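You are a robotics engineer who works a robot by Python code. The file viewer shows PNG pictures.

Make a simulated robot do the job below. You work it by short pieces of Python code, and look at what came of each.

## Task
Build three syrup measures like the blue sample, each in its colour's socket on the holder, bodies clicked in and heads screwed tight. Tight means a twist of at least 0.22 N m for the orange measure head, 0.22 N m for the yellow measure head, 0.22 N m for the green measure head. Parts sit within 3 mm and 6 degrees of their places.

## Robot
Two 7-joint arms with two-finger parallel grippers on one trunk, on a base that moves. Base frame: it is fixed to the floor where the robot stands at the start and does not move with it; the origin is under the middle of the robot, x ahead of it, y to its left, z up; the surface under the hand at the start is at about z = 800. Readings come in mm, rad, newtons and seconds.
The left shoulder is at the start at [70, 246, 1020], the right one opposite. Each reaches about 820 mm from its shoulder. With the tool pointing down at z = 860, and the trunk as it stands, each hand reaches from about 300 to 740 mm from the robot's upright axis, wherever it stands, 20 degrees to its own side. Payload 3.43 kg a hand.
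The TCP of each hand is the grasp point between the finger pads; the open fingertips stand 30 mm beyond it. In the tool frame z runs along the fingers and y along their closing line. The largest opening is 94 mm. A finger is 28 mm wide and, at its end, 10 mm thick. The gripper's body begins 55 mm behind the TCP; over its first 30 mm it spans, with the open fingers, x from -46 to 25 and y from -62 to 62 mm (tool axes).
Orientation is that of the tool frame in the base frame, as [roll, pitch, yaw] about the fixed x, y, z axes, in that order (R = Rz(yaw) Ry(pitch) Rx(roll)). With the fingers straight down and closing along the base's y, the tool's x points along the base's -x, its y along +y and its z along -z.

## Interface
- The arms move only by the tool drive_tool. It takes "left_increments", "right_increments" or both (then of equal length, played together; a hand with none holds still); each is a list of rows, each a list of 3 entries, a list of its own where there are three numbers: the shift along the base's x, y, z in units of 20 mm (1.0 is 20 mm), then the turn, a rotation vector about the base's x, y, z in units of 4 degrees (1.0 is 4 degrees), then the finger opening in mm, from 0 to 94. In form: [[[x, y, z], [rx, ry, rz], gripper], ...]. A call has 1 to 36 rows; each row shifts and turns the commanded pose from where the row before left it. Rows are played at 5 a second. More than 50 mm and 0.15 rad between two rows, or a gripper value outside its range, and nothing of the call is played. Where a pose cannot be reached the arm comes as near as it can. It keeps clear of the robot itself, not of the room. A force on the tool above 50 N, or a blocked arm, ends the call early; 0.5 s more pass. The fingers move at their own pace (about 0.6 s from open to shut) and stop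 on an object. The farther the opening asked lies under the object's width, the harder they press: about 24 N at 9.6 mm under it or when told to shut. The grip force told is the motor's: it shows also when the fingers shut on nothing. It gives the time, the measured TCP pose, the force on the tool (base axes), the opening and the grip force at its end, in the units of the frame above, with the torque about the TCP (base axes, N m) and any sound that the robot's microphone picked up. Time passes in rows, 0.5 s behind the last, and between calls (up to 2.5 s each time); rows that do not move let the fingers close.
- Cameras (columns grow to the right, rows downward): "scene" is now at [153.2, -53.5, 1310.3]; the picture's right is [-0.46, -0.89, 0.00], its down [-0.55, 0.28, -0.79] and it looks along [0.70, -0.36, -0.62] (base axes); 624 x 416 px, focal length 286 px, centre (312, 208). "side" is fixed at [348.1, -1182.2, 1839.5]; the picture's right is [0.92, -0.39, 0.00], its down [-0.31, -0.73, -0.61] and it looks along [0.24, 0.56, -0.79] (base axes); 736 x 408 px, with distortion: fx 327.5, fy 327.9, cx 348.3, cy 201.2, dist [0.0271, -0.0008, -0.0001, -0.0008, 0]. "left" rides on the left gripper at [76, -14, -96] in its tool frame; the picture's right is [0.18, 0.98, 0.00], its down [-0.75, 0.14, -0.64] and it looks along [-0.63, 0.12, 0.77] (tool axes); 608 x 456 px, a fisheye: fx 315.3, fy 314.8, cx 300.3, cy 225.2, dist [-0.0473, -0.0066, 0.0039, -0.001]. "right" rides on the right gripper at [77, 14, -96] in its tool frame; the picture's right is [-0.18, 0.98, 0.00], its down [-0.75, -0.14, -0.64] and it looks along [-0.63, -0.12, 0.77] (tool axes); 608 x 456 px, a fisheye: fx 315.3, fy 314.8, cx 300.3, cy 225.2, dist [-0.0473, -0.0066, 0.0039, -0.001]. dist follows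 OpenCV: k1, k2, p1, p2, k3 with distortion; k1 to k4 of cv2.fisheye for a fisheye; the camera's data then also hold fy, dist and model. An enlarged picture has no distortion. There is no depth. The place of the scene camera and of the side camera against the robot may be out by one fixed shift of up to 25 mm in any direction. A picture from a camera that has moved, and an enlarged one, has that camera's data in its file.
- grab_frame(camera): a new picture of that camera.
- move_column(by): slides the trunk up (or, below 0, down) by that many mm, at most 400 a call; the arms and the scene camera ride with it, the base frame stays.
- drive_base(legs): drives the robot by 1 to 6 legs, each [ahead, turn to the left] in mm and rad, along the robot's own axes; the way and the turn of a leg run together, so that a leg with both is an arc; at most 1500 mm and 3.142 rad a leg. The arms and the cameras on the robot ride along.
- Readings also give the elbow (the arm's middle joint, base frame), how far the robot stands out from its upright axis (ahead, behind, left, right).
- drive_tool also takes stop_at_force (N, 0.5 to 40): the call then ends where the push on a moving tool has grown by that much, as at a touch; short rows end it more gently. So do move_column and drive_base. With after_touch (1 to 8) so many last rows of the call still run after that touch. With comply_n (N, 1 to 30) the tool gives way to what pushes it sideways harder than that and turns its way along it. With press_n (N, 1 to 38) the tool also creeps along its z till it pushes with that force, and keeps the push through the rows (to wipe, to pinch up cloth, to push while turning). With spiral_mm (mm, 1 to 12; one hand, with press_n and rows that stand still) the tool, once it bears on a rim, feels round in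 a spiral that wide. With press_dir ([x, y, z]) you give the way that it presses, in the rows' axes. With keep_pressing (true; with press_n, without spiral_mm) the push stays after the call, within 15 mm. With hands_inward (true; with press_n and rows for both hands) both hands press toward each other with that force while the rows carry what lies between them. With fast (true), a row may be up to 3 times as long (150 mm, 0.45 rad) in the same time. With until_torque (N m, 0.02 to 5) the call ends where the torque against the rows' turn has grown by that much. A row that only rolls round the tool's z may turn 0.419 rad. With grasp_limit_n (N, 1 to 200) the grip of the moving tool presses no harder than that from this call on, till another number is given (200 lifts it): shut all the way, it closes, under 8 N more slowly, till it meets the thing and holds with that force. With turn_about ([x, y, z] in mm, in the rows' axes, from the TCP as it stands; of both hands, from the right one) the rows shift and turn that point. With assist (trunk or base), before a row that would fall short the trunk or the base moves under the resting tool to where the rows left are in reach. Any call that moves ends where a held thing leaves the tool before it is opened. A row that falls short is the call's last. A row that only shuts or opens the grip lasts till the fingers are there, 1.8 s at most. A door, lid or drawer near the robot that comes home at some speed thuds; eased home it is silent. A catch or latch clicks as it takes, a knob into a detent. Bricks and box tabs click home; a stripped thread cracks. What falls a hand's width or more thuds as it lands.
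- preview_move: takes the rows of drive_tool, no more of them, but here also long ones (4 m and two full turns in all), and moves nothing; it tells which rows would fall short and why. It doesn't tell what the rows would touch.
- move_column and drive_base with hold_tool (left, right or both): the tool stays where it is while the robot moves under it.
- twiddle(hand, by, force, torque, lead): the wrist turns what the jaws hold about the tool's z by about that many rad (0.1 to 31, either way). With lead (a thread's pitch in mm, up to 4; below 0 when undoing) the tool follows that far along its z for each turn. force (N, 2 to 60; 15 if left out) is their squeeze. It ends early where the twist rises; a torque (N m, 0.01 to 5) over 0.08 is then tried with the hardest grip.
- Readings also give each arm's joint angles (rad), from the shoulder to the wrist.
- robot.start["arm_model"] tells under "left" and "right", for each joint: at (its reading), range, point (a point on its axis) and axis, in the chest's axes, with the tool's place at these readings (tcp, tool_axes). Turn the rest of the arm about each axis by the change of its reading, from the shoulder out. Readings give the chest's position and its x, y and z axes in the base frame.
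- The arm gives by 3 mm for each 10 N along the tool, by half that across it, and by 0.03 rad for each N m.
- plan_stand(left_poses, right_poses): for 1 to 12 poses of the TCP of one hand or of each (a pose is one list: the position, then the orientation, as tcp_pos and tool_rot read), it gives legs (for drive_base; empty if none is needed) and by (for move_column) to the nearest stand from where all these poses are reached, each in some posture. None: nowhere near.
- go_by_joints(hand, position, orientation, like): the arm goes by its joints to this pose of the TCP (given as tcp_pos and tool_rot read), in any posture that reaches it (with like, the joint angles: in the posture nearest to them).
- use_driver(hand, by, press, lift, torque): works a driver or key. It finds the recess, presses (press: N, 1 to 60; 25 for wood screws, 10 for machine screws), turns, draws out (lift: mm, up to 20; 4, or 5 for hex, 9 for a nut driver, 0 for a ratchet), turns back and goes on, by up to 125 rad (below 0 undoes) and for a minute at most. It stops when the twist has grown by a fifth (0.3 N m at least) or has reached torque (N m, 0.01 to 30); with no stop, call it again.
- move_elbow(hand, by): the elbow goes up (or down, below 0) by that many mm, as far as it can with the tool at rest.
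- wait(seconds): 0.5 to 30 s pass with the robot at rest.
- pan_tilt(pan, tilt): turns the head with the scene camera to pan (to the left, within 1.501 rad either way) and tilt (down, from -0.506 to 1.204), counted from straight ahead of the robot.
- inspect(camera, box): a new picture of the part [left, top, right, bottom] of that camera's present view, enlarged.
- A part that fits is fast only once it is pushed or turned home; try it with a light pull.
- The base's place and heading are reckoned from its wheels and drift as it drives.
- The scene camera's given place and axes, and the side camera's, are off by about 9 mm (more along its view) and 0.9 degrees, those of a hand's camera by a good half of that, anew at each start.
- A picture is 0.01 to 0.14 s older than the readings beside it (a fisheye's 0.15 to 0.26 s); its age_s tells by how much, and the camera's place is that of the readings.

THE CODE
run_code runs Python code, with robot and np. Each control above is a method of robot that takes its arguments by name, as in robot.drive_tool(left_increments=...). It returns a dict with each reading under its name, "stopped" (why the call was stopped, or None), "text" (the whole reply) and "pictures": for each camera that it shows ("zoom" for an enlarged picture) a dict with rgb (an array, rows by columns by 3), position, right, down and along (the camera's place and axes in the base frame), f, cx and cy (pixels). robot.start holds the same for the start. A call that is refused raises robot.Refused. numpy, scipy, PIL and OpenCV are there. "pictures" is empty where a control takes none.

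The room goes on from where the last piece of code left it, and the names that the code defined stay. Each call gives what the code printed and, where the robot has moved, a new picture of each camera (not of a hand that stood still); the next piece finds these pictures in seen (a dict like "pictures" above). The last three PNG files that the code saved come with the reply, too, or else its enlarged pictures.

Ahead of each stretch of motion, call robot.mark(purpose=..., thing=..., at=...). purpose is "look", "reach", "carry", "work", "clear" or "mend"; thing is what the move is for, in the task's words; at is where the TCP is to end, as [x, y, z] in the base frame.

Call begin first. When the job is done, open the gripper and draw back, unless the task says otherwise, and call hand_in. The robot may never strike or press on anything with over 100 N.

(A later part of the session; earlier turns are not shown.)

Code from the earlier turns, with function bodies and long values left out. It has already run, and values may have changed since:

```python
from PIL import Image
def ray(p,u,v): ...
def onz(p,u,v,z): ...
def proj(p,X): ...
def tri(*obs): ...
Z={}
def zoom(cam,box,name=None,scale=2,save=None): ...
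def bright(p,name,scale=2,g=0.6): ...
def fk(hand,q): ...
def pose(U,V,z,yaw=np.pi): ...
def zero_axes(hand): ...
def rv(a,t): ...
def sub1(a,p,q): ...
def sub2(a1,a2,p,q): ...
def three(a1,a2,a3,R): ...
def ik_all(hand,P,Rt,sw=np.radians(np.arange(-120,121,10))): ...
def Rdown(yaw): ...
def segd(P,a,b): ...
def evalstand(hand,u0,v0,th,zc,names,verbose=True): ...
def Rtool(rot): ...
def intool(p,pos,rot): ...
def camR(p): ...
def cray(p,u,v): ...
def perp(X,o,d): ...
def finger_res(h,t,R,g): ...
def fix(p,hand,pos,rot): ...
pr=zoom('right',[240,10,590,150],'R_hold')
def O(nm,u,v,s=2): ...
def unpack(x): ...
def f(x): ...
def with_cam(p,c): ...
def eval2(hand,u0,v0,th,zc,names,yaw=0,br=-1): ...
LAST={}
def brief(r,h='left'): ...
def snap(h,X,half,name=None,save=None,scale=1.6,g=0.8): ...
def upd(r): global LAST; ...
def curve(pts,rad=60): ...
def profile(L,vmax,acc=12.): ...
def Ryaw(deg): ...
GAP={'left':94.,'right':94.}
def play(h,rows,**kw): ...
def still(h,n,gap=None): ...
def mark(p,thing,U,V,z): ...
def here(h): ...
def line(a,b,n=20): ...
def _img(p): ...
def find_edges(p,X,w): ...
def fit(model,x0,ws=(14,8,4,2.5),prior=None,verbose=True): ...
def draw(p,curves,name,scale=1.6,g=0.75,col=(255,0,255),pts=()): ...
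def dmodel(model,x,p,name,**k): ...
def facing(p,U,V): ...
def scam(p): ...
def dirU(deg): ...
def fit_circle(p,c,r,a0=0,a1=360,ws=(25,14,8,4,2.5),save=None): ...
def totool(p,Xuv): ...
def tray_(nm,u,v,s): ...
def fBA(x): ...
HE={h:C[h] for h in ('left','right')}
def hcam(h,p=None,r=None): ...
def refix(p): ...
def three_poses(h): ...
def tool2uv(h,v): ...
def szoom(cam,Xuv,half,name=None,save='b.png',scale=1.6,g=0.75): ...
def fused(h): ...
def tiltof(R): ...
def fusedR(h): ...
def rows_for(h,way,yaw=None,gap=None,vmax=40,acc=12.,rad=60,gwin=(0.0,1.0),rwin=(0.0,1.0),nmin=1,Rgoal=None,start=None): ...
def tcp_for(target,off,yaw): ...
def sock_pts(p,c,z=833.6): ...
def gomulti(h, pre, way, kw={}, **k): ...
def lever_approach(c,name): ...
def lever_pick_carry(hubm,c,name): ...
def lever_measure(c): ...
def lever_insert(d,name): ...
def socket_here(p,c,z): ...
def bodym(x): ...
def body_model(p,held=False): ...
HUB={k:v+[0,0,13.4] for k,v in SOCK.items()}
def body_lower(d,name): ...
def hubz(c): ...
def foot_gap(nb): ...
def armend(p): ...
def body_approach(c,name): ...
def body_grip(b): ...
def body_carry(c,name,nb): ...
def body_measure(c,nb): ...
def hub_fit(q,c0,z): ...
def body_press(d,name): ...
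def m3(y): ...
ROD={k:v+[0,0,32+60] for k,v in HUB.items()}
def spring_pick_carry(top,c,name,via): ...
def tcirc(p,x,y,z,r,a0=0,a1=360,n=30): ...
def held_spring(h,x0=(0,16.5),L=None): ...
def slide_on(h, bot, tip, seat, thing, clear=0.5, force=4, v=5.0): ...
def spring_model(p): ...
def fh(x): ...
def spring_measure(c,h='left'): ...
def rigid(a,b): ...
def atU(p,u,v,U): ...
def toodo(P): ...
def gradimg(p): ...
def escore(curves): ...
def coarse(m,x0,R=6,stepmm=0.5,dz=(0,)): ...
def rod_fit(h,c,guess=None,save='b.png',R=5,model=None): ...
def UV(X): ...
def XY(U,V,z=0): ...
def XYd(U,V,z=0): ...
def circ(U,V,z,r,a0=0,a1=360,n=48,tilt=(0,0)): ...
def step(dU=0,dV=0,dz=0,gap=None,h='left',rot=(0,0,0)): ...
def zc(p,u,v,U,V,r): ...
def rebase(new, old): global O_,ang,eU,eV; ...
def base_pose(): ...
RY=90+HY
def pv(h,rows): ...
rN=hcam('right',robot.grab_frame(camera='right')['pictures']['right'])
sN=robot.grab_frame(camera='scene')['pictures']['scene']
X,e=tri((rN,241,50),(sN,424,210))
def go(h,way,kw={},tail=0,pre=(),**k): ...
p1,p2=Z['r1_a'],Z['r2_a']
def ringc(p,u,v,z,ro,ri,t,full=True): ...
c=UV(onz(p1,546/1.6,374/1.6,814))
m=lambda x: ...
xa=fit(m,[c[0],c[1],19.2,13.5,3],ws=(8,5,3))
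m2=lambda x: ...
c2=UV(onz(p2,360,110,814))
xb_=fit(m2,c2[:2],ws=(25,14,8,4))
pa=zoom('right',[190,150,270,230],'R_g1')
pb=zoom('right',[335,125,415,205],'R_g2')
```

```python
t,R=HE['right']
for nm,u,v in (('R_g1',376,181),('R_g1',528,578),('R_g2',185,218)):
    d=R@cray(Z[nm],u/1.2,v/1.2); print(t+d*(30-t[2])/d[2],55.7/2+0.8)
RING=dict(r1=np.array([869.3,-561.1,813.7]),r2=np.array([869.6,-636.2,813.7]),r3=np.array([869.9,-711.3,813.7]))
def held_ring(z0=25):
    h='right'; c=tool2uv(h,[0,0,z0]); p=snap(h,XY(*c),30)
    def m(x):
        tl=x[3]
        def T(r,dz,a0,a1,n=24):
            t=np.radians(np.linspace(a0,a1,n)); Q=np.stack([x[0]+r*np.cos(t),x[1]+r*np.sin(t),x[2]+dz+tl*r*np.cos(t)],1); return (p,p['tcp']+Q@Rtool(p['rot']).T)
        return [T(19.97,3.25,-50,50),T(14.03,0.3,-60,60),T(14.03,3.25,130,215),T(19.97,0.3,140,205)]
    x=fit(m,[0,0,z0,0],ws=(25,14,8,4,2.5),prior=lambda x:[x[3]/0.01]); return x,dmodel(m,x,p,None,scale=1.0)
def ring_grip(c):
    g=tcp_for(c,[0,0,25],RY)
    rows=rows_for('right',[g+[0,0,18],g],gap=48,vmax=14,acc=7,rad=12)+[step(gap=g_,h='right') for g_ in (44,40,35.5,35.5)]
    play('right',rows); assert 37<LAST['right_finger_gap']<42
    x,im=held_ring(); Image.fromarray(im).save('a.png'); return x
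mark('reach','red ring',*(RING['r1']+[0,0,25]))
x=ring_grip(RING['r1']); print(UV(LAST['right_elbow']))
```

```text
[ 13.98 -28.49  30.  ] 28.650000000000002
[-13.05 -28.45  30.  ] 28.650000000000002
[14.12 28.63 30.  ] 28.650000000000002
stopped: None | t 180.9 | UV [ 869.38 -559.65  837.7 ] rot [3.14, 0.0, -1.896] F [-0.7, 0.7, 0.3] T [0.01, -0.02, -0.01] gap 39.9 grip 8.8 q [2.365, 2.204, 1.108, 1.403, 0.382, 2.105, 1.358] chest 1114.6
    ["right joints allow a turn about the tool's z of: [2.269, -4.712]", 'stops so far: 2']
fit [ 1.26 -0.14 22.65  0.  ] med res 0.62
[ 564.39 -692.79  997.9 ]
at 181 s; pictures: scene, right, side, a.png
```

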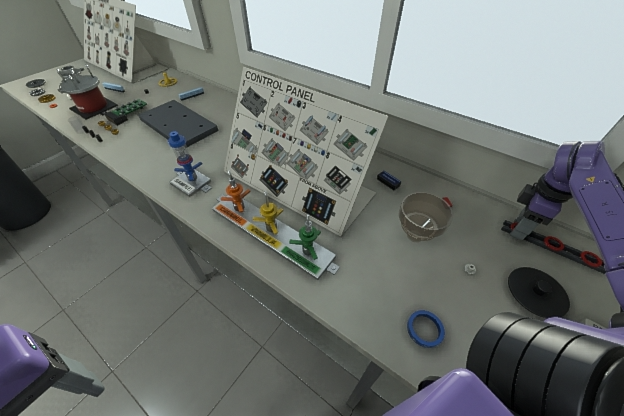

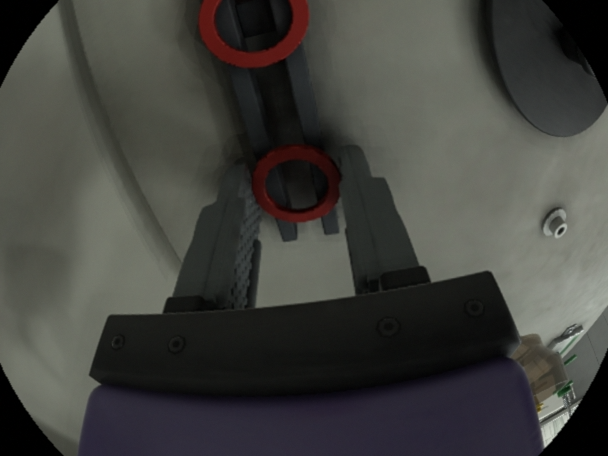

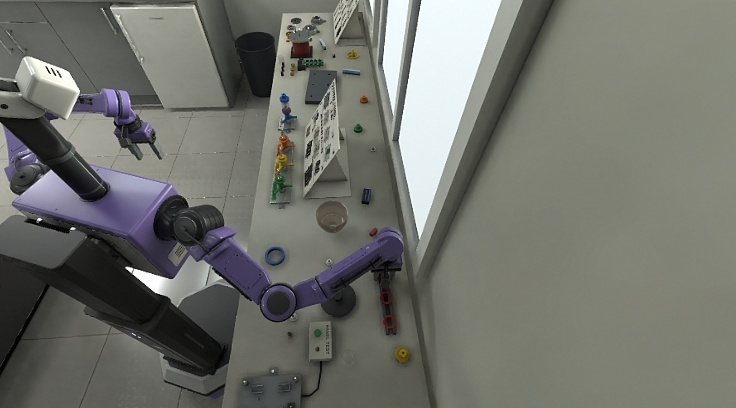

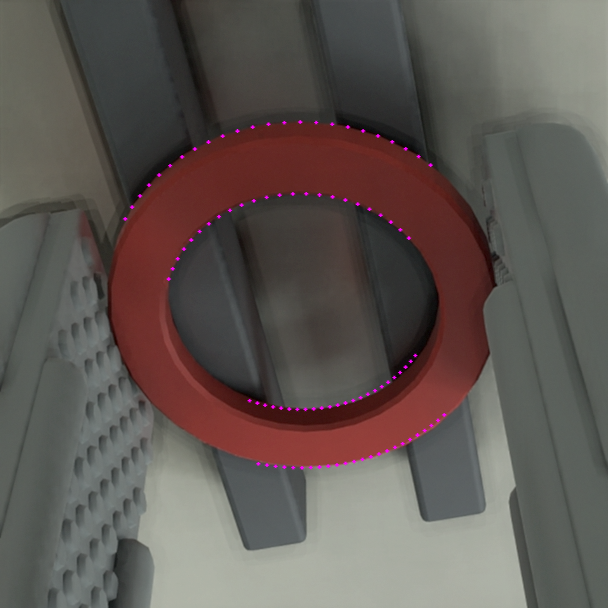

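```python
def held_ring(z0=24,th=None):
    h='right'; c=tool2uv(h,[0,0,z0]); p=snap(h,XY(*c),30)
    def m(x):
        tl=x[3]; tk=x[4]
        def T(r,dz,a0,a1,n=24):
            t=np.radians(np.linspace(a0,a1,n)); Q=np.stack([x[0]+r*np.cos(t),x[1]+r*np.sin(t),x[2]+dz+tl*r*np.cos(t)],1); return (p,p['tcp']+Q@Rtool(p['rot']).T)
        return [T(19.97,tk-0.3,-55,50),T(14.03,0.3,-85,75,36),T(14.03,tk-0.3,110,240,30),T(19.97,0.3,135,240,30)]
    x=fit(m,[0,0,z0,0,3.3],ws=(25,14,8,4,2.5),prior=lambda x:[x[3]/0.004,(x[4]-(th or 3.3))/(0.01 if th else 0.3)]); return x,dmodel(m,x,p,None,scale=1.0)
x,im=held_ring(23)
def ring_carry(c,name):
    t=tcp_for(ROD[c]+[0,0,14],[0,0,31.3],RY); P=here('right')
    mark('carry',name,*(t-[0,0,72]))
    go('right',[(P[0],P[1],950),(640,-380,990),(t[0],t[1]-60,1003),t],yaw=RY,vmax=42,rad=70)
    x,i1=held_ring(23); xr,tip,i2=rod_fit('right',c,save=None); Image.fromarray(np.hstack([i1,i2])).save('a.png'); return x,xr,tip
x,xr,tip=ring_carry('o','red ring for the orange measure')
```

```text
fit [ 1.9   0.24 21.71 -0.01  3.33] med res 0.92
stopped: None | t 186.4 | UV [517.45  70.37 983.7 ] rot [-3.141, -0.002, -1.895] F [-0.2, 0.0, 0.0] T [-0.02, 0.0, 0.01] gap 39.9 grip 8.6 q [1.84, 0.195, 1.038, 0.634, 1.527, 1.841, 2.567] chest 1115.0
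    ["right joints allow a turn about the tool's z of: [0.349, -5.585]", 'stops so far: 2']
   elbow [ 491.44 -263.   1177.9 ]
fit [ 1.21 -0.11 22.8   0.    3.36] med res 0.96
flange [520.71  65.69 879.71] lean deg [0.11 0.35] tip [520.83  66.06 939.83]
at 186 s; pictures: scene, right, side, a.png
```

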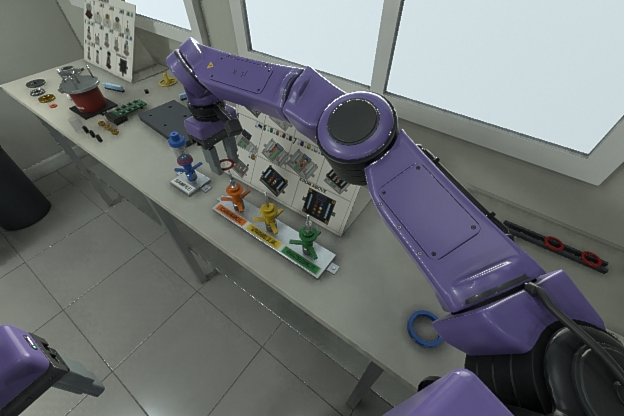

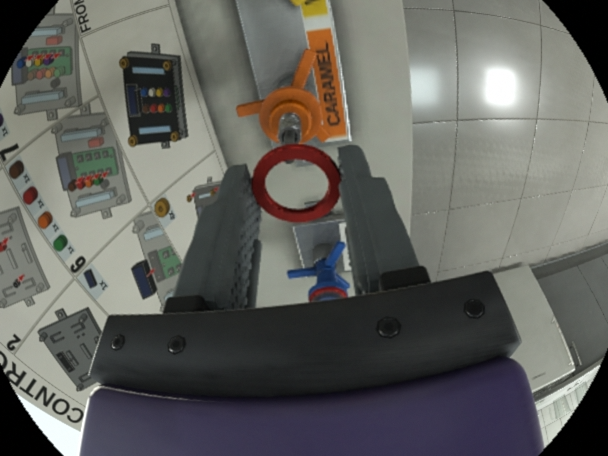

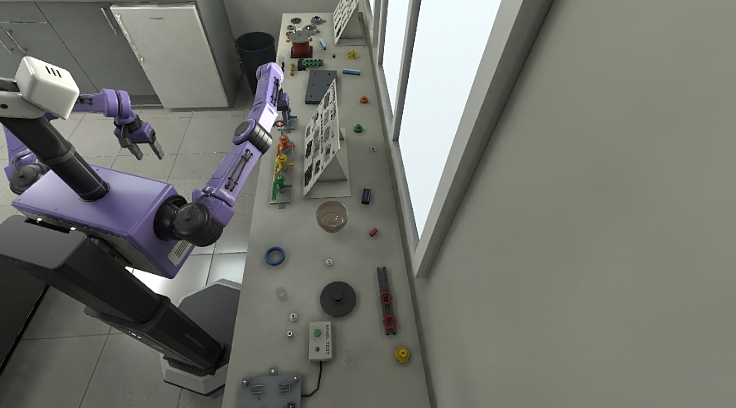

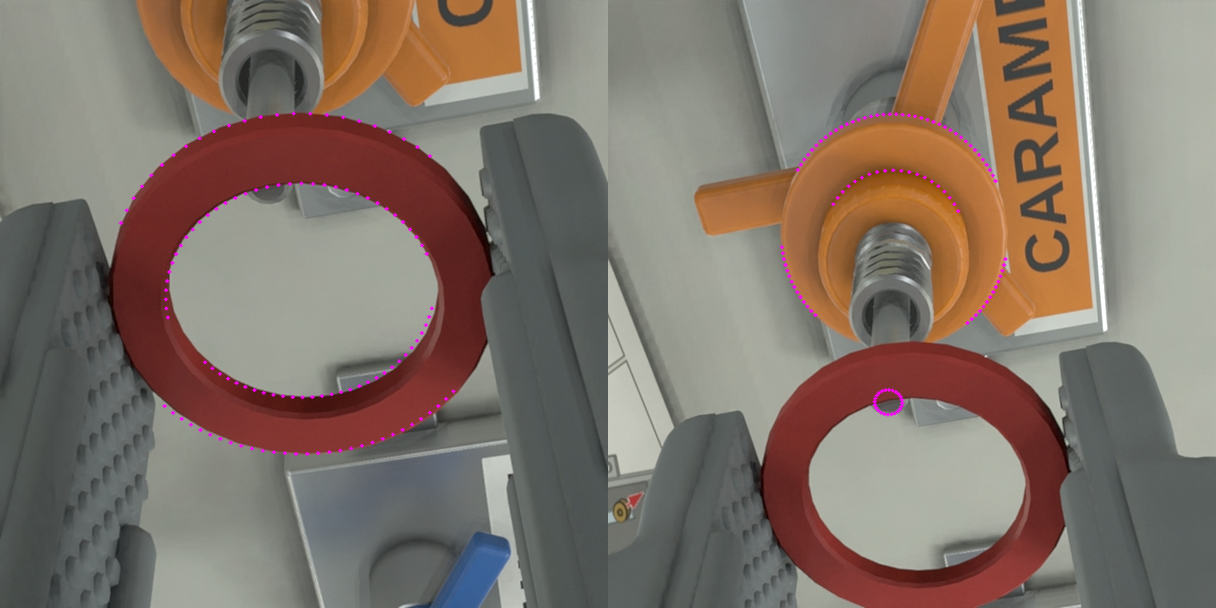

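```python
def ring_lower(x,xr,name):
    h='right'; P=here(h); ctr=tool2uv(h,[x[0],x[1],x[2]+2]); tipz=tool2uv(h,[0,0,31.3])[2]
    tgt=xr[:3]+8*np.array([xr[3],xr[4],0]); d=np.r_[tgt[:2]-ctr[:2],xr[2]+0.8-tipz]
    mark('carry',name,*(P+d))
    rows=rows_for(h,[P+[d[0],d[1],-22],P+d+[0,0,13]],vmax=15,acc=8,rad=15)
    play(h,rows)
    rows=[step(0,0,-z,h=h) for z in (3,2.5,2.5,2,2,1)]
    r=play(h,rows,stop_at_force=4); print('went',here(h)-P,'planned',d)
ring_lower(x,xr,'red ring onto the orange body')
x2,im=held_ring(23); Image.fromarray(im).save('a.png')
szoom('side',HUB['o']+[0,0,35],40,save='c.png',scale=1.1);
```

```text
stopped: None | t 188.0 | UV [521.04  69.32 926.4 ] rot [-3.141, -0.002, -1.895] F [0.1, 0.0, -1.0] T [0.02, -0.02, 0.01] gap 39.9 grip 8.9 q [1.754, 0.234, 1.059, 0.696, 1.525, 1.709, 2.656] chest 1115.0
    ["right joints allow a turn about the tool's z of: [0.349, -5.585]", 'stops so far: 2']
stopped: None | t 189.7 | UV [520.43  68.6  914.4 ] rot [-3.139, -0.002, -1.895] F [1.2, -1.2, 2.3] T [-0.04, -0.04, -0.01] gap 39.6 grip 9.4 q [1.733, 0.232, 1.061, 0.695, 1.525, 1.686, 2.669] chest 1115.0
    ["right joints allow a turn about the tool's z of: [0.349, -5.585]", 'stops so far: 2']
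went [  2.99  -1.77 -69.3 ] planned [  3.17  -3.37 -71.89]
fit [ 0.92 -0.18 22.83 -0.08  3.71] med res 0.74
at 190 s; pictures: scene, right, side, a.png, c.png
```

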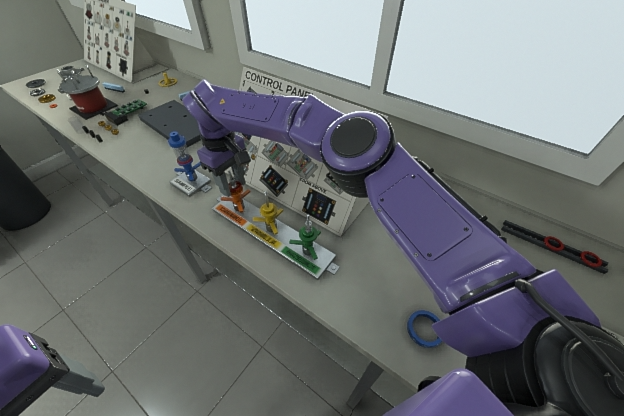

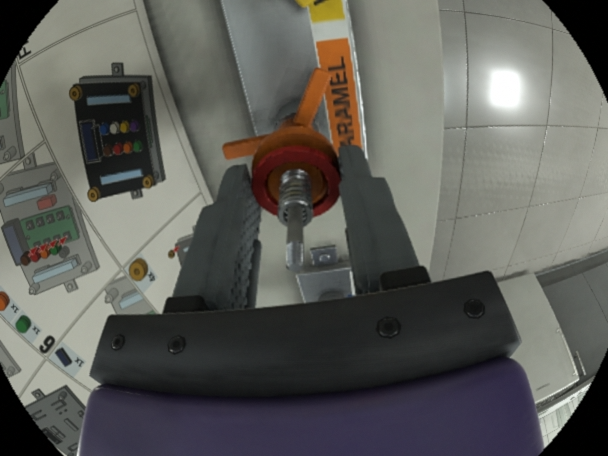

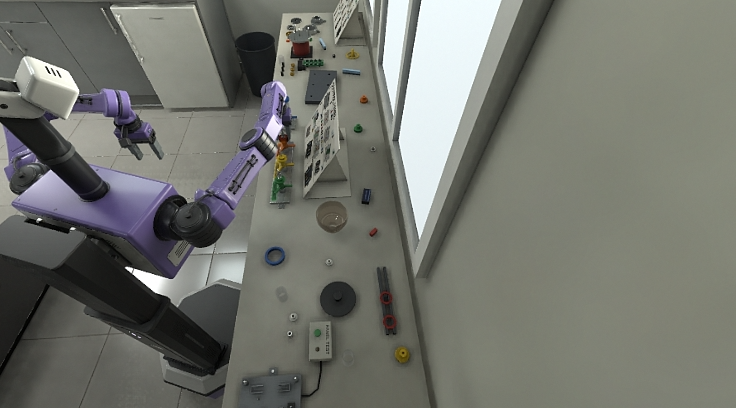

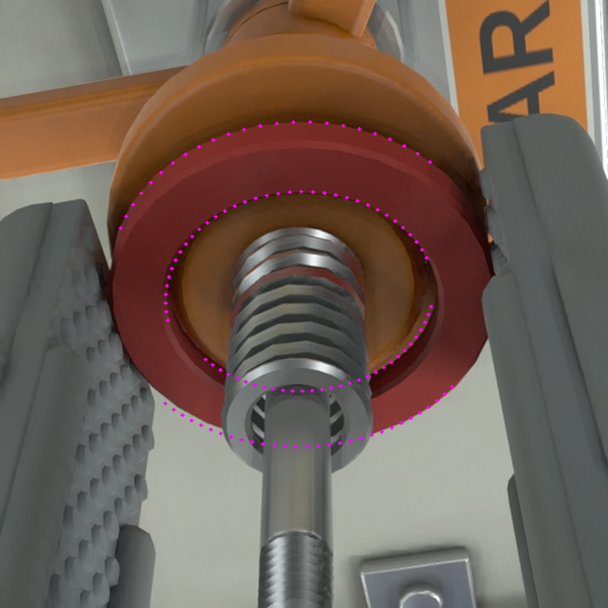

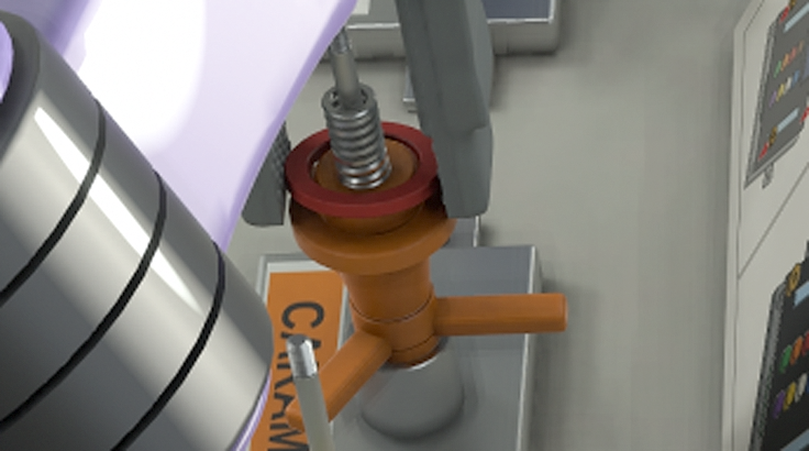

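```python
def body_model_part(p):
    def m(x):
        u,v,zf=x[:3]; tl=(x[3],x[4]) if len(x)>3 else (0,0); a=facing(p,u,v)
        def C(dz,r,a0=0,a1=360,n=30): return (p,circ(u+tl[0]*dz,v+tl[1]*dz,zf+dz,r,a0,a1,n,tilt=tl))
        return [C(-5.57,20.87,a-70,a+55,50),C(60.12,1.96,n=24)]
    return m
xr2,tip2,im=rod_fit('right','o',guess=xr[:3]+[0,0,60.12],save='a.png',R=3,model=body_model_part)
print(totool(pr,xr2[:3]),totool(pr,tip2))
```

```text
flange [520.84  66.25 879.62] lean deg [-0.12 -0.32] tip [520.71  65.91 939.74]
[ 2.28 -0.35 34.79] [  2.74  -0.38 -25.33]
at 190 s; pictures: a.png
```

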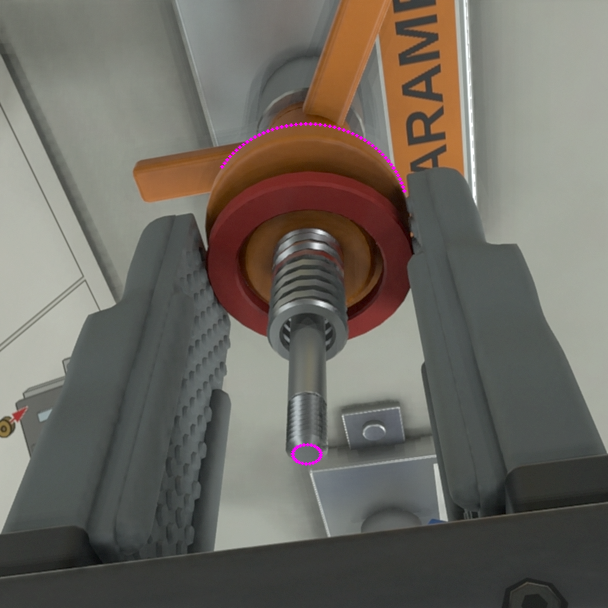

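```python
h='right'
mark('carry','red ring onto the orange body',*(here(h)+[0,-1.6,-3]))
play(h,[step(0.1,-1.0,0,h=h),step(0.1,-0.8,-0.7,h=h),step(0,0,-1.2,h=h),step(0,0,-1.0,h=h)],stop_at_force=5)
x2,im=held_ring(23)
xr2,tip2,im2=rod_fit('right','o',guess=xr[:3]+[0,0,60.12],save=None,R=2,model=body_model_part); print(totool(pr,xr2[:3]))
Image.fromarray(np.hstack([im,im2])).save('a.png')
szoom('side',HUB['o']+[0,0,35],40,save='c.png',scale=1.1);
```

```text
stopped: None | t 190.6 | UV [522.38  67.44 912.7 ] rot [3.14, -0.001, -1.895] F [-1.0, 0.6, 1.6] T [0.02, -0.02, -0.02] gap 39.3 grip 8.3 q [1.733, 0.244, 1.065, 0.714, 1.525, 1.676, 2.679] chest 1115.0
    ["right joints allow a turn about the tool's z of: [0.349, -5.585]", 'stops so far: 2']
fit [ 2.6   0.21 18.02 -0.1   3.32] med res 0.55
flange [522.24  66.13 880.79] lean deg [ 0.51 -1.07] tip [522.77  65.01 940.91]
[ 1.27  0.08 31.91]
at 191 s; pictures: scene, side, a.png, c.png
```

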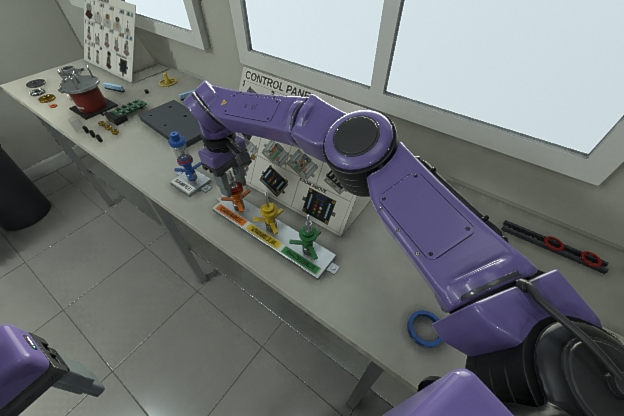

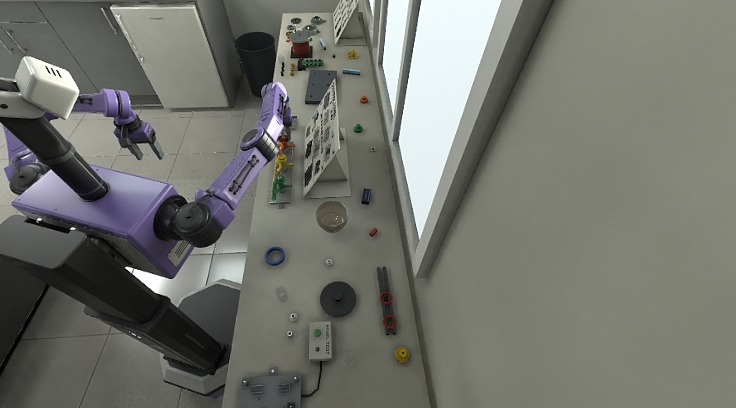

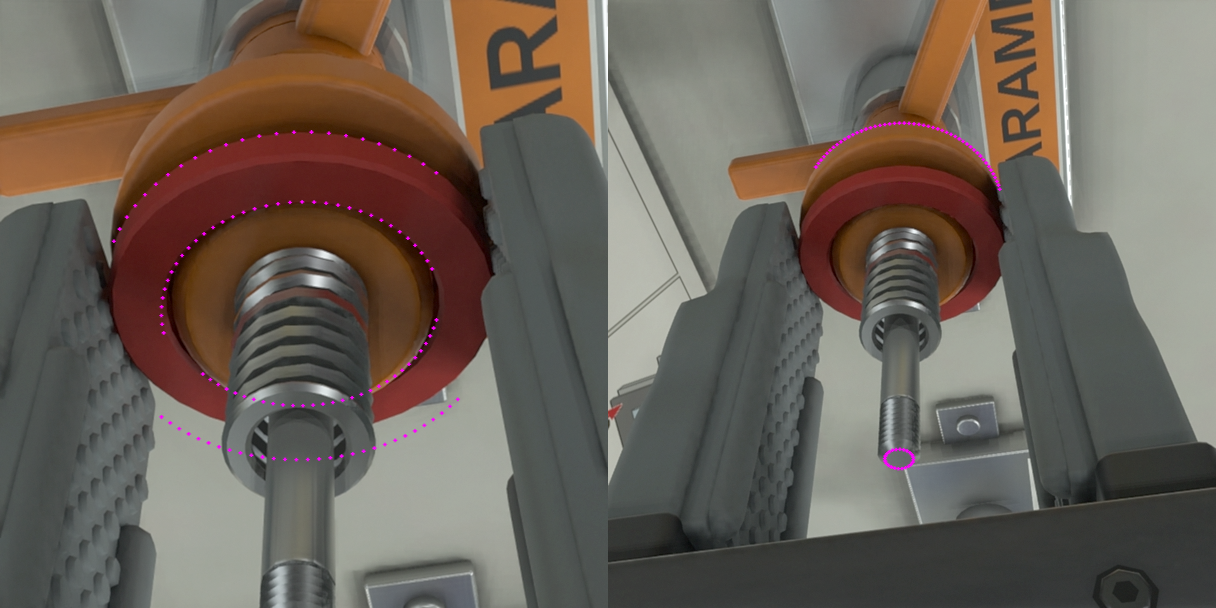

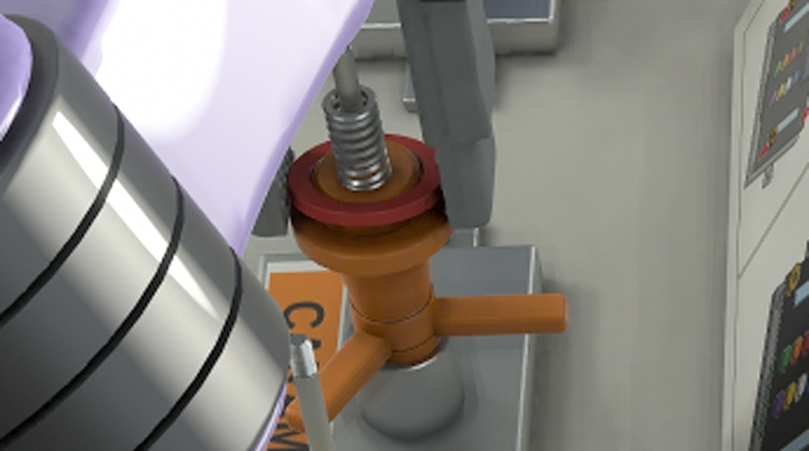

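```python
mark('clear','red ring on the orange body',*(here(h)+[0,0,70]))
play(h,still(h,2,54))
snap(h,XY(*tool2uv(h,[0,0,28])),32,None,'a.png',1.3)
szoom('side',HUB['o']+[0,0,35],40,save='c.png',scale=1.1);
```

```text
stopped: None | t 191.4 | UV [521.4   67.54 909.  ] rot [-3.141, -0.001, -1.895] F [0.5, -0.4, 0.5] T [0.04, 0.01, 0.0] gap 54.4 grip 0.1 q [1.731, 0.246, 1.065, 0.719, 1.524, 1.67, 2.684] chest 1115.0
    ["right joints allow a turn about the tool's z of: [0.349, -5.585]", 'stops so far: 2']
at 191 s; pictures: scene, right, side, a.png, c.png
```

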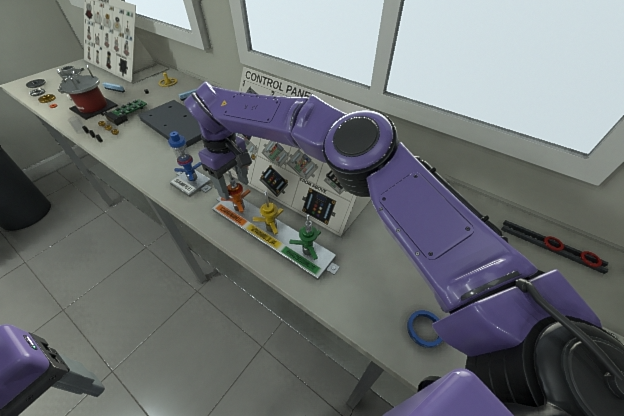

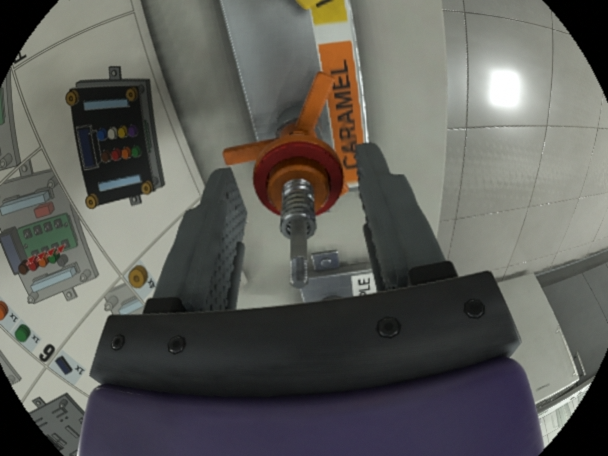

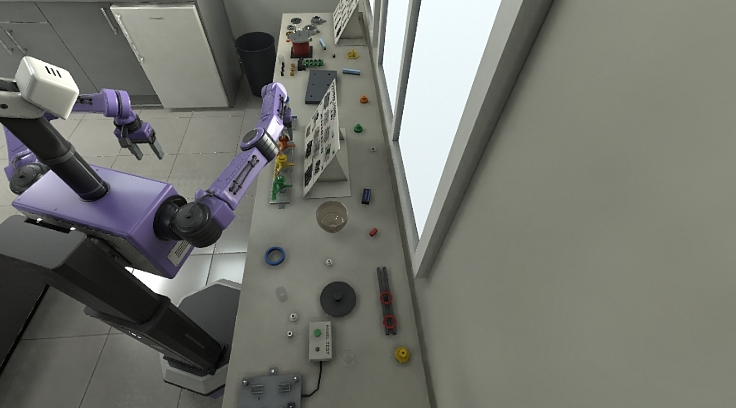

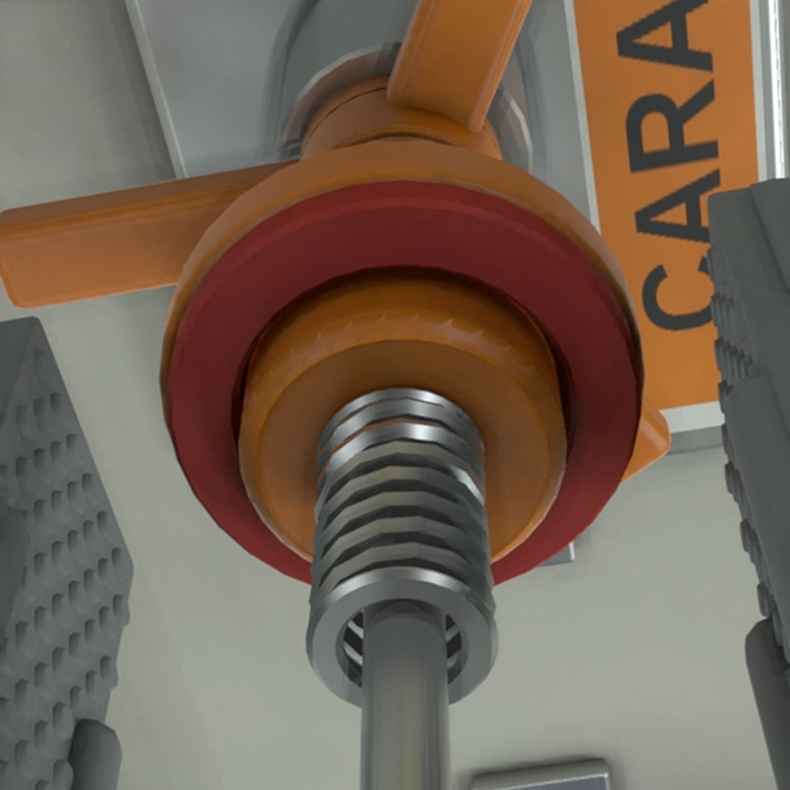

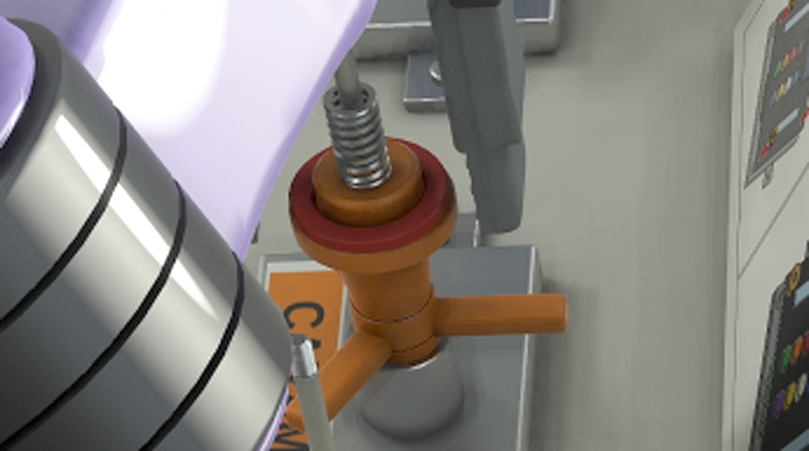

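```python
HUB=dict(o=np.array([520.8,66.2,847.6]),y=np.array([519.9,-48.8,847.6]),g=np.array([519.0,-163.8,847.6])); ROD={k:v+[0,0,92.1] for k,v in HUB.items()}
def ring_approach(k):
    P=here(h); c=RING[k]
    mark('reach','red ring',*(c+[0,0,26]))
    go(h,[(P[0],P[1],1000),(640,-380,990),(c[0],c[1],950),(c[0],c[1],875)],yaw=RY,gap=54,vmax=45,rad=45)
    p=snap(h,XY(*c),32); m=lambda x:ringc(p,x[0],x[1],x[2],19.97,14.03,3.55); x=fit(m,coarse(m,c,4,1),ws=(10,6,3)); dmodel(m,x,p,'a.png',scale=1.0); return x
def ring_grip(c):
    g=tcp_for(c,[0,0,25.8],RY)
    rows=rows_for('right',[g+[0,0,14],g],gap=48,vmax=12,acc=6,rad=10)+[step(gap=g_,h='right') for g_ in (44,40,35.5,35.5)]
    play('right',rows); assert 37<LAST['right_finger_gap']<42
    x,im=held_ring(25); Image.fromarray(im).save('a.png'); return x
c=ring_approach('r2')
assert np.linalg.norm(c-RING['r2'])<4
x=ring_grip(c)
```

```text
stopped: None | t 196.9 | UV [ 870.12 -635.78  874.7 ] rot [3.141, -0.001, -1.895] F [0.7, -0.4, -0.3] T [0.0, -0.01, -0.01] gap 54.4 grip 0.1 q [2.075, 2.232, 1.354, 1.365, 0.524, 2.086, 1.236] chest 1115.6
    ["right joints allow a turn about the tool's z of: [2.618, -4.538]", 'stops so far: 2']
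   elbow [ 549.61 -729.79 1034.1 ]
fit [ 869.85 -635.18  811.82] med res 0.18
stopped: None | t 199.2 | UV [ 870.65 -635.82  839.2 ] rot [-3.138, 0.004, -1.902] F [0.2, -0.5, 0.5] T [0.05, -0.04, -0.01] gap 39.5 grip 9.7 q [2.159, 2.26, 1.257, 1.34, 0.524, 1.997, 1.272] chest 1115.6
    ["right joints allow a turn about the tool's z of: [2.443, -4.538]", 'stops so far: 2']
fit [ 0.04  0.16 23.82 -0.    3.48] med res 0.60
at 199 s; pictures: scene, right, side, a.png
```

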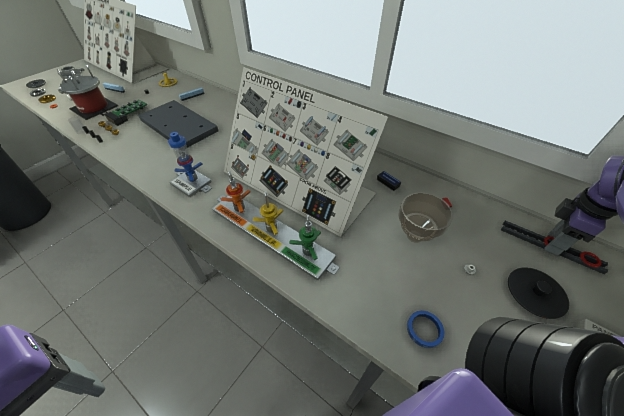

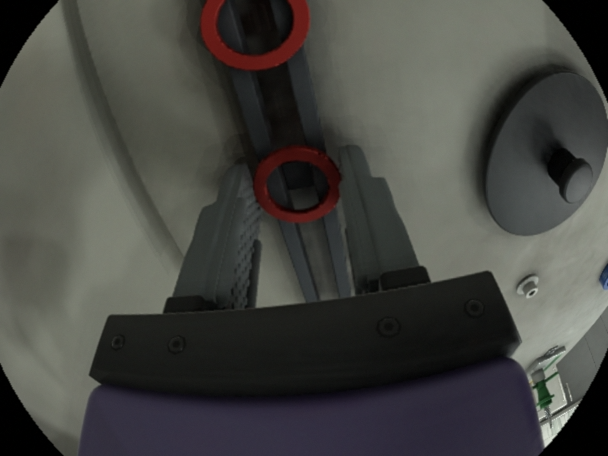

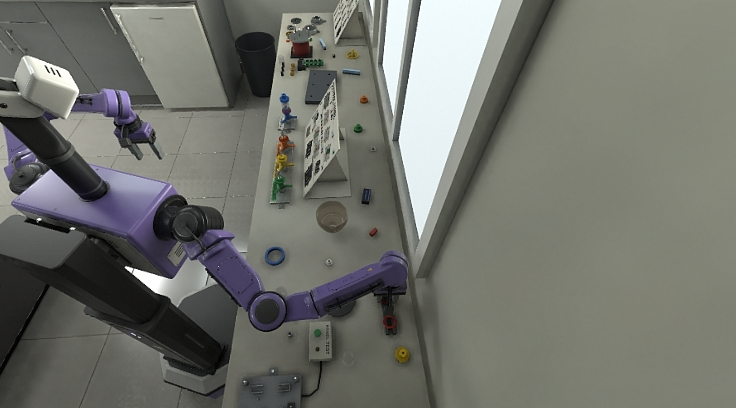

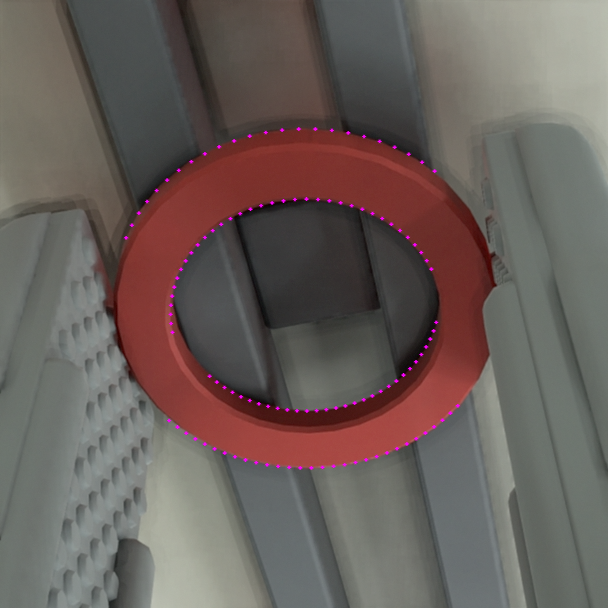

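```python
c=tool2uv(h,[0,0,25]); p=snap(h,XY(*c),30,'ring_h2')
def mr(x):
    tl=x[3]; tk=x[4]
    def T(r,dz,a0,a1,n=24):
        t=np.radians(np.linspace(a0,a1,n)); Q=np.stack([x[0]+r*np.cos(t),x[1]+r*np.sin(t),x[2]+dz+tl*r*np.cos(t)],1); return (p,p['tcp']+Q@Rtool(p['rot']).T)
    return [T(x[5],tk-0.3,-70,55,40),T(x[6],0.3,-70,92,40),T(x[6],tk-0.3,110,272,40),T(x[5],0.3,125,265,40)]
for pt in (0.001,0.2):
    for st0 in (23.8,25.8):
        x_=fit(mr,[-(st0-23.8)*0.64,0,st0,0,3.55,19.97,14.03],ws=(6,4,2.5),prior=lambda x:[x[3]/pt,(x[5]+x[6]-34)/0.002])
print('tilt deg',np.degrees(x_[3])); dmodel(mr,x_,p,'a.png',scale=1.6)
p=Z['r1_a']
def mr2(x):
    u,v,z=x[:3]; a=facing(p,u,v); t=x[4]; tl=(x[3],x[7])
    return [(p,circ(u,v,z-0.3,x[5],a+95,a+265,40,tl)),(p,circ(u,v,z-t+0.3,x[5],a-85,a+85,40,tl)),(p,circ(u,v,z-0.3,x[6],a-85,a+85,40,tl)),(p,circ(u,v,z-t+0.3,x[6],a+95,a+265,40,tl))]
```

```text
fit [-0.26  0.12 24.41  0.    3.26 20.05 13.95] med res 0.65
fit [-0.26  0.12 24.41  0.    3.26 20.05 13.95] med res 0.65
fit [-0.38  0.08 24.61  0.    3.29 20.04 13.96] med res 0.64
fit [-0.38  0.08 24.61  0.    3.29 20.04 13.96] med res 0.64
tilt deg 0.2293766856028066
at 199 s; pictures: a.png
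```

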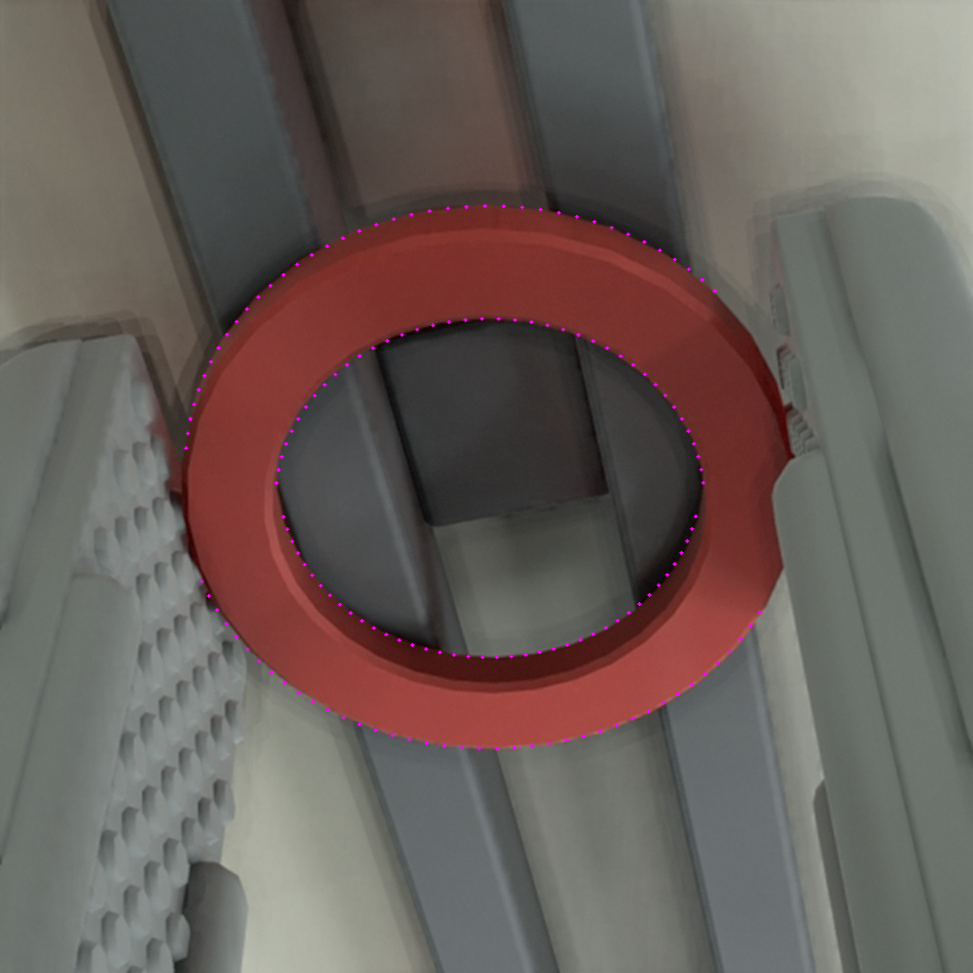

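```python
def held_ring(z0=24.5):
    h='right'; c=tool2uv(h,[0,0,z0]); p=snap(h,XY(*c),30)
    def m(x):
        def T(r,dz,a0,a1,n=24):
            t=np.radians(np.linspace(a0,a1,n)); Q=np.stack([x[0]+r*np.cos(t),x[1]+r*np.sin(t),x[2]+dz+x[3]*r*np.cos(t)],1); return (p,p['tcp']+Q@Rtool(p['rot']).T)
        return [T(20.03,3.0,-70,55,40),T(13.97,0.3,-70,92,40),T(13.97,3.0,110,272,40),T(20.03,0.3,125,265,40)]
    x=fit(m,[0,0,z0,0],ws=(25,14,8,4,2.5),prior=lambda x:[x[3]/0.01]); return x,dmodel(m,x,p,None,scale=1.0)
def ring_carry2(c,name,x):
    # straight on down round the rod, to 7 mm over the boss
    t=tcp_for(HUB[c]+[0,0,32+10+7],[x[0],x[1],x[2]+3.5],RY); P=here('right')
    mark('carry',name,*(t-[0,0,12]))
    go('right',[(P[0],P[1],950),(640,-380,990),(t[0]+3,t[1]-25,1003),(t[0],t[1],975),t],yaw=RY,vmax=42,rad=55)
    xr,tip,i2=rod_fit('right',c,save='a.png',R=3,model=body_model_part)
    ctr=tool2uv('right',[x[0],x[1],x[2]+2]); d=np.r_[xr[:2]+8*xr[3:]-ctr[:2],xr[2]+1.0-tool2uv('right',[0,0,31.3])[2]]; print('move',d); return xr,d
xr,d=ring_carry2('y','red ring for the yellow measure',[-0.3,0.1,24.5])
```

```text
stopped: None | t 204.5 | UV [519.05 -49.29 924.3 ] rot [3.138, -0.004, -1.899] F [0.4, -0.4, 0.6] T [0.0, -0.01, -0.02] gap 39.5 grip 9.7 q [1.854, 0.749, 1.183, 1.525, 1.288, 1.67, 3.012] chest 1114.3
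    ["right joints allow a turn about the tool's z of: [0.0, -5.934]", 'stops so far: 2']
   elbow [ 607.45 -365.4  1165.6 ]
flange [521.19 -46.67 879.07] lean deg [0.8  0.09] tip [522.03 -46.58 939.19]
move [  2.44   2.43 -12.93]
at 205 s; pictures: scene, right, side, a.png
```

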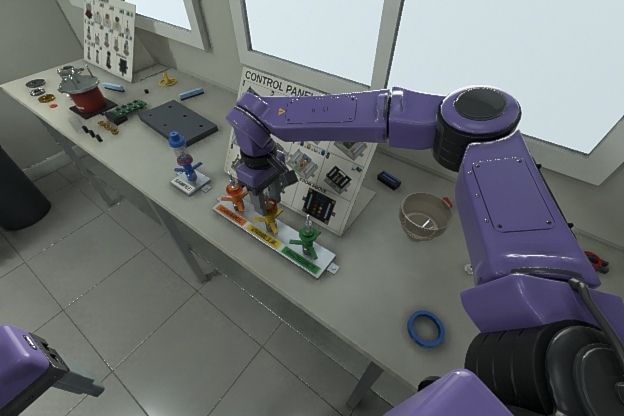

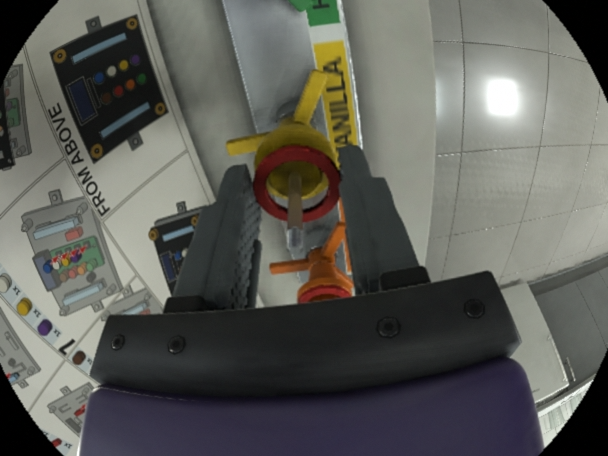

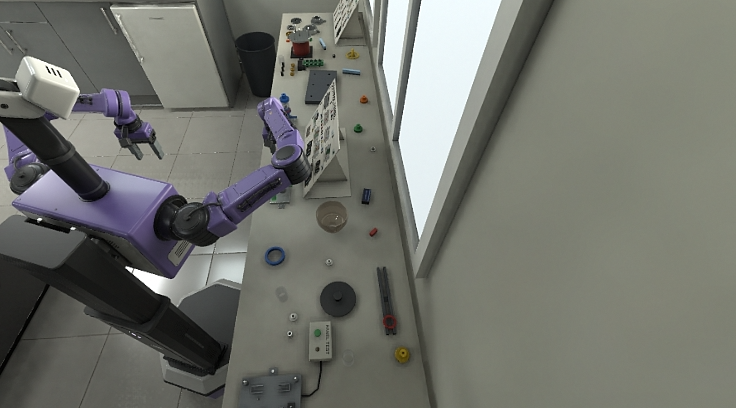

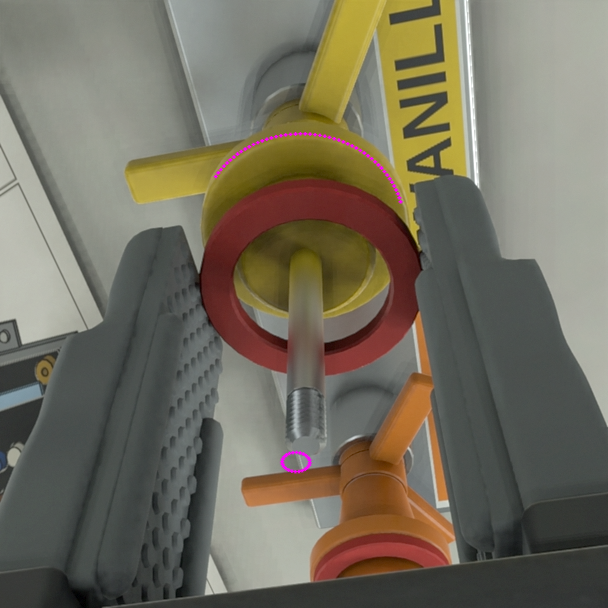

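```python
def body_full(p,parts='frtT',arc=(-70,55),rod=(14,48)):
    def m(x):
        u,v,zf=x[:3]; tl=(x[3],x[4]) if len(x)>3 else (0,0); a=facing(p,u,v); out=[]
        def C(dz,r,a0=0,a1=360,n=30): return (p,circ(u+tl[0]*dz,v+tl[1]*dz,zf+dz,r,a0,a1,n,tilt=tl))
        if 'f' in parts: out.append(C(-5.57,20.87,a+arc[0],a+arc[1],50))
        if 'F' in parts: out+=[C(0,20.87,a+95,a+135,14),C(0,20.87,a-135,a-95,14)]
        if 'b' in parts: out.append(C(0,13.07,a-60,a+60,20))
        if 'r' in parts:
            for s in (90,-90):
                e=2.97*dirU(a+s); out.append((p,line(np.array([u+tl[0]*rod[0],v+tl[1]*rod[0],zf+rod[0]])+e,np.array([u+tl[0]*rod[1],v+tl[1]*rod[1],zf+rod[1]])+e,24)))
        if 'T' in parts: out.append(C(50.2,3.0,a-60,a+60,12))
        if 't' in parts: out.append(C(60.12,1.96,n=20))
        return out
    return m
p=pr; tipu=UV(onz(p,308,441,939.7)); print(tipu)
m=body_full(p); x0=np.r_[tipu-[0,0,60.12],0,0]
xr=fit(m,x0,ws=(6,4,2.5),prior=lambda x:[x[3]/0.01,x[4]/0.01]); dmodel(m,xr,p,'a.png',scale=1.6)
x=[-0.3,0.1,24.5]; ctr=tool2uv('right',[x[0],x[1],x[2]+2]); d=np.r_[xr[:2]+8*xr[3:]-ctr[:2],xr[2]+1.0-tool2uv('right',[0,0,31.3])[2]]; print('move',d,np.degrees(xr[3:]))
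```

```text
[519.38 -50.77 939.7 ]
fit [519.67 -50.32 878.34   0.01   0.03] med res 0.49
move [  0.87  -1.   -13.66] [0.44 1.64]
at 205 s; pictures: a.png
```

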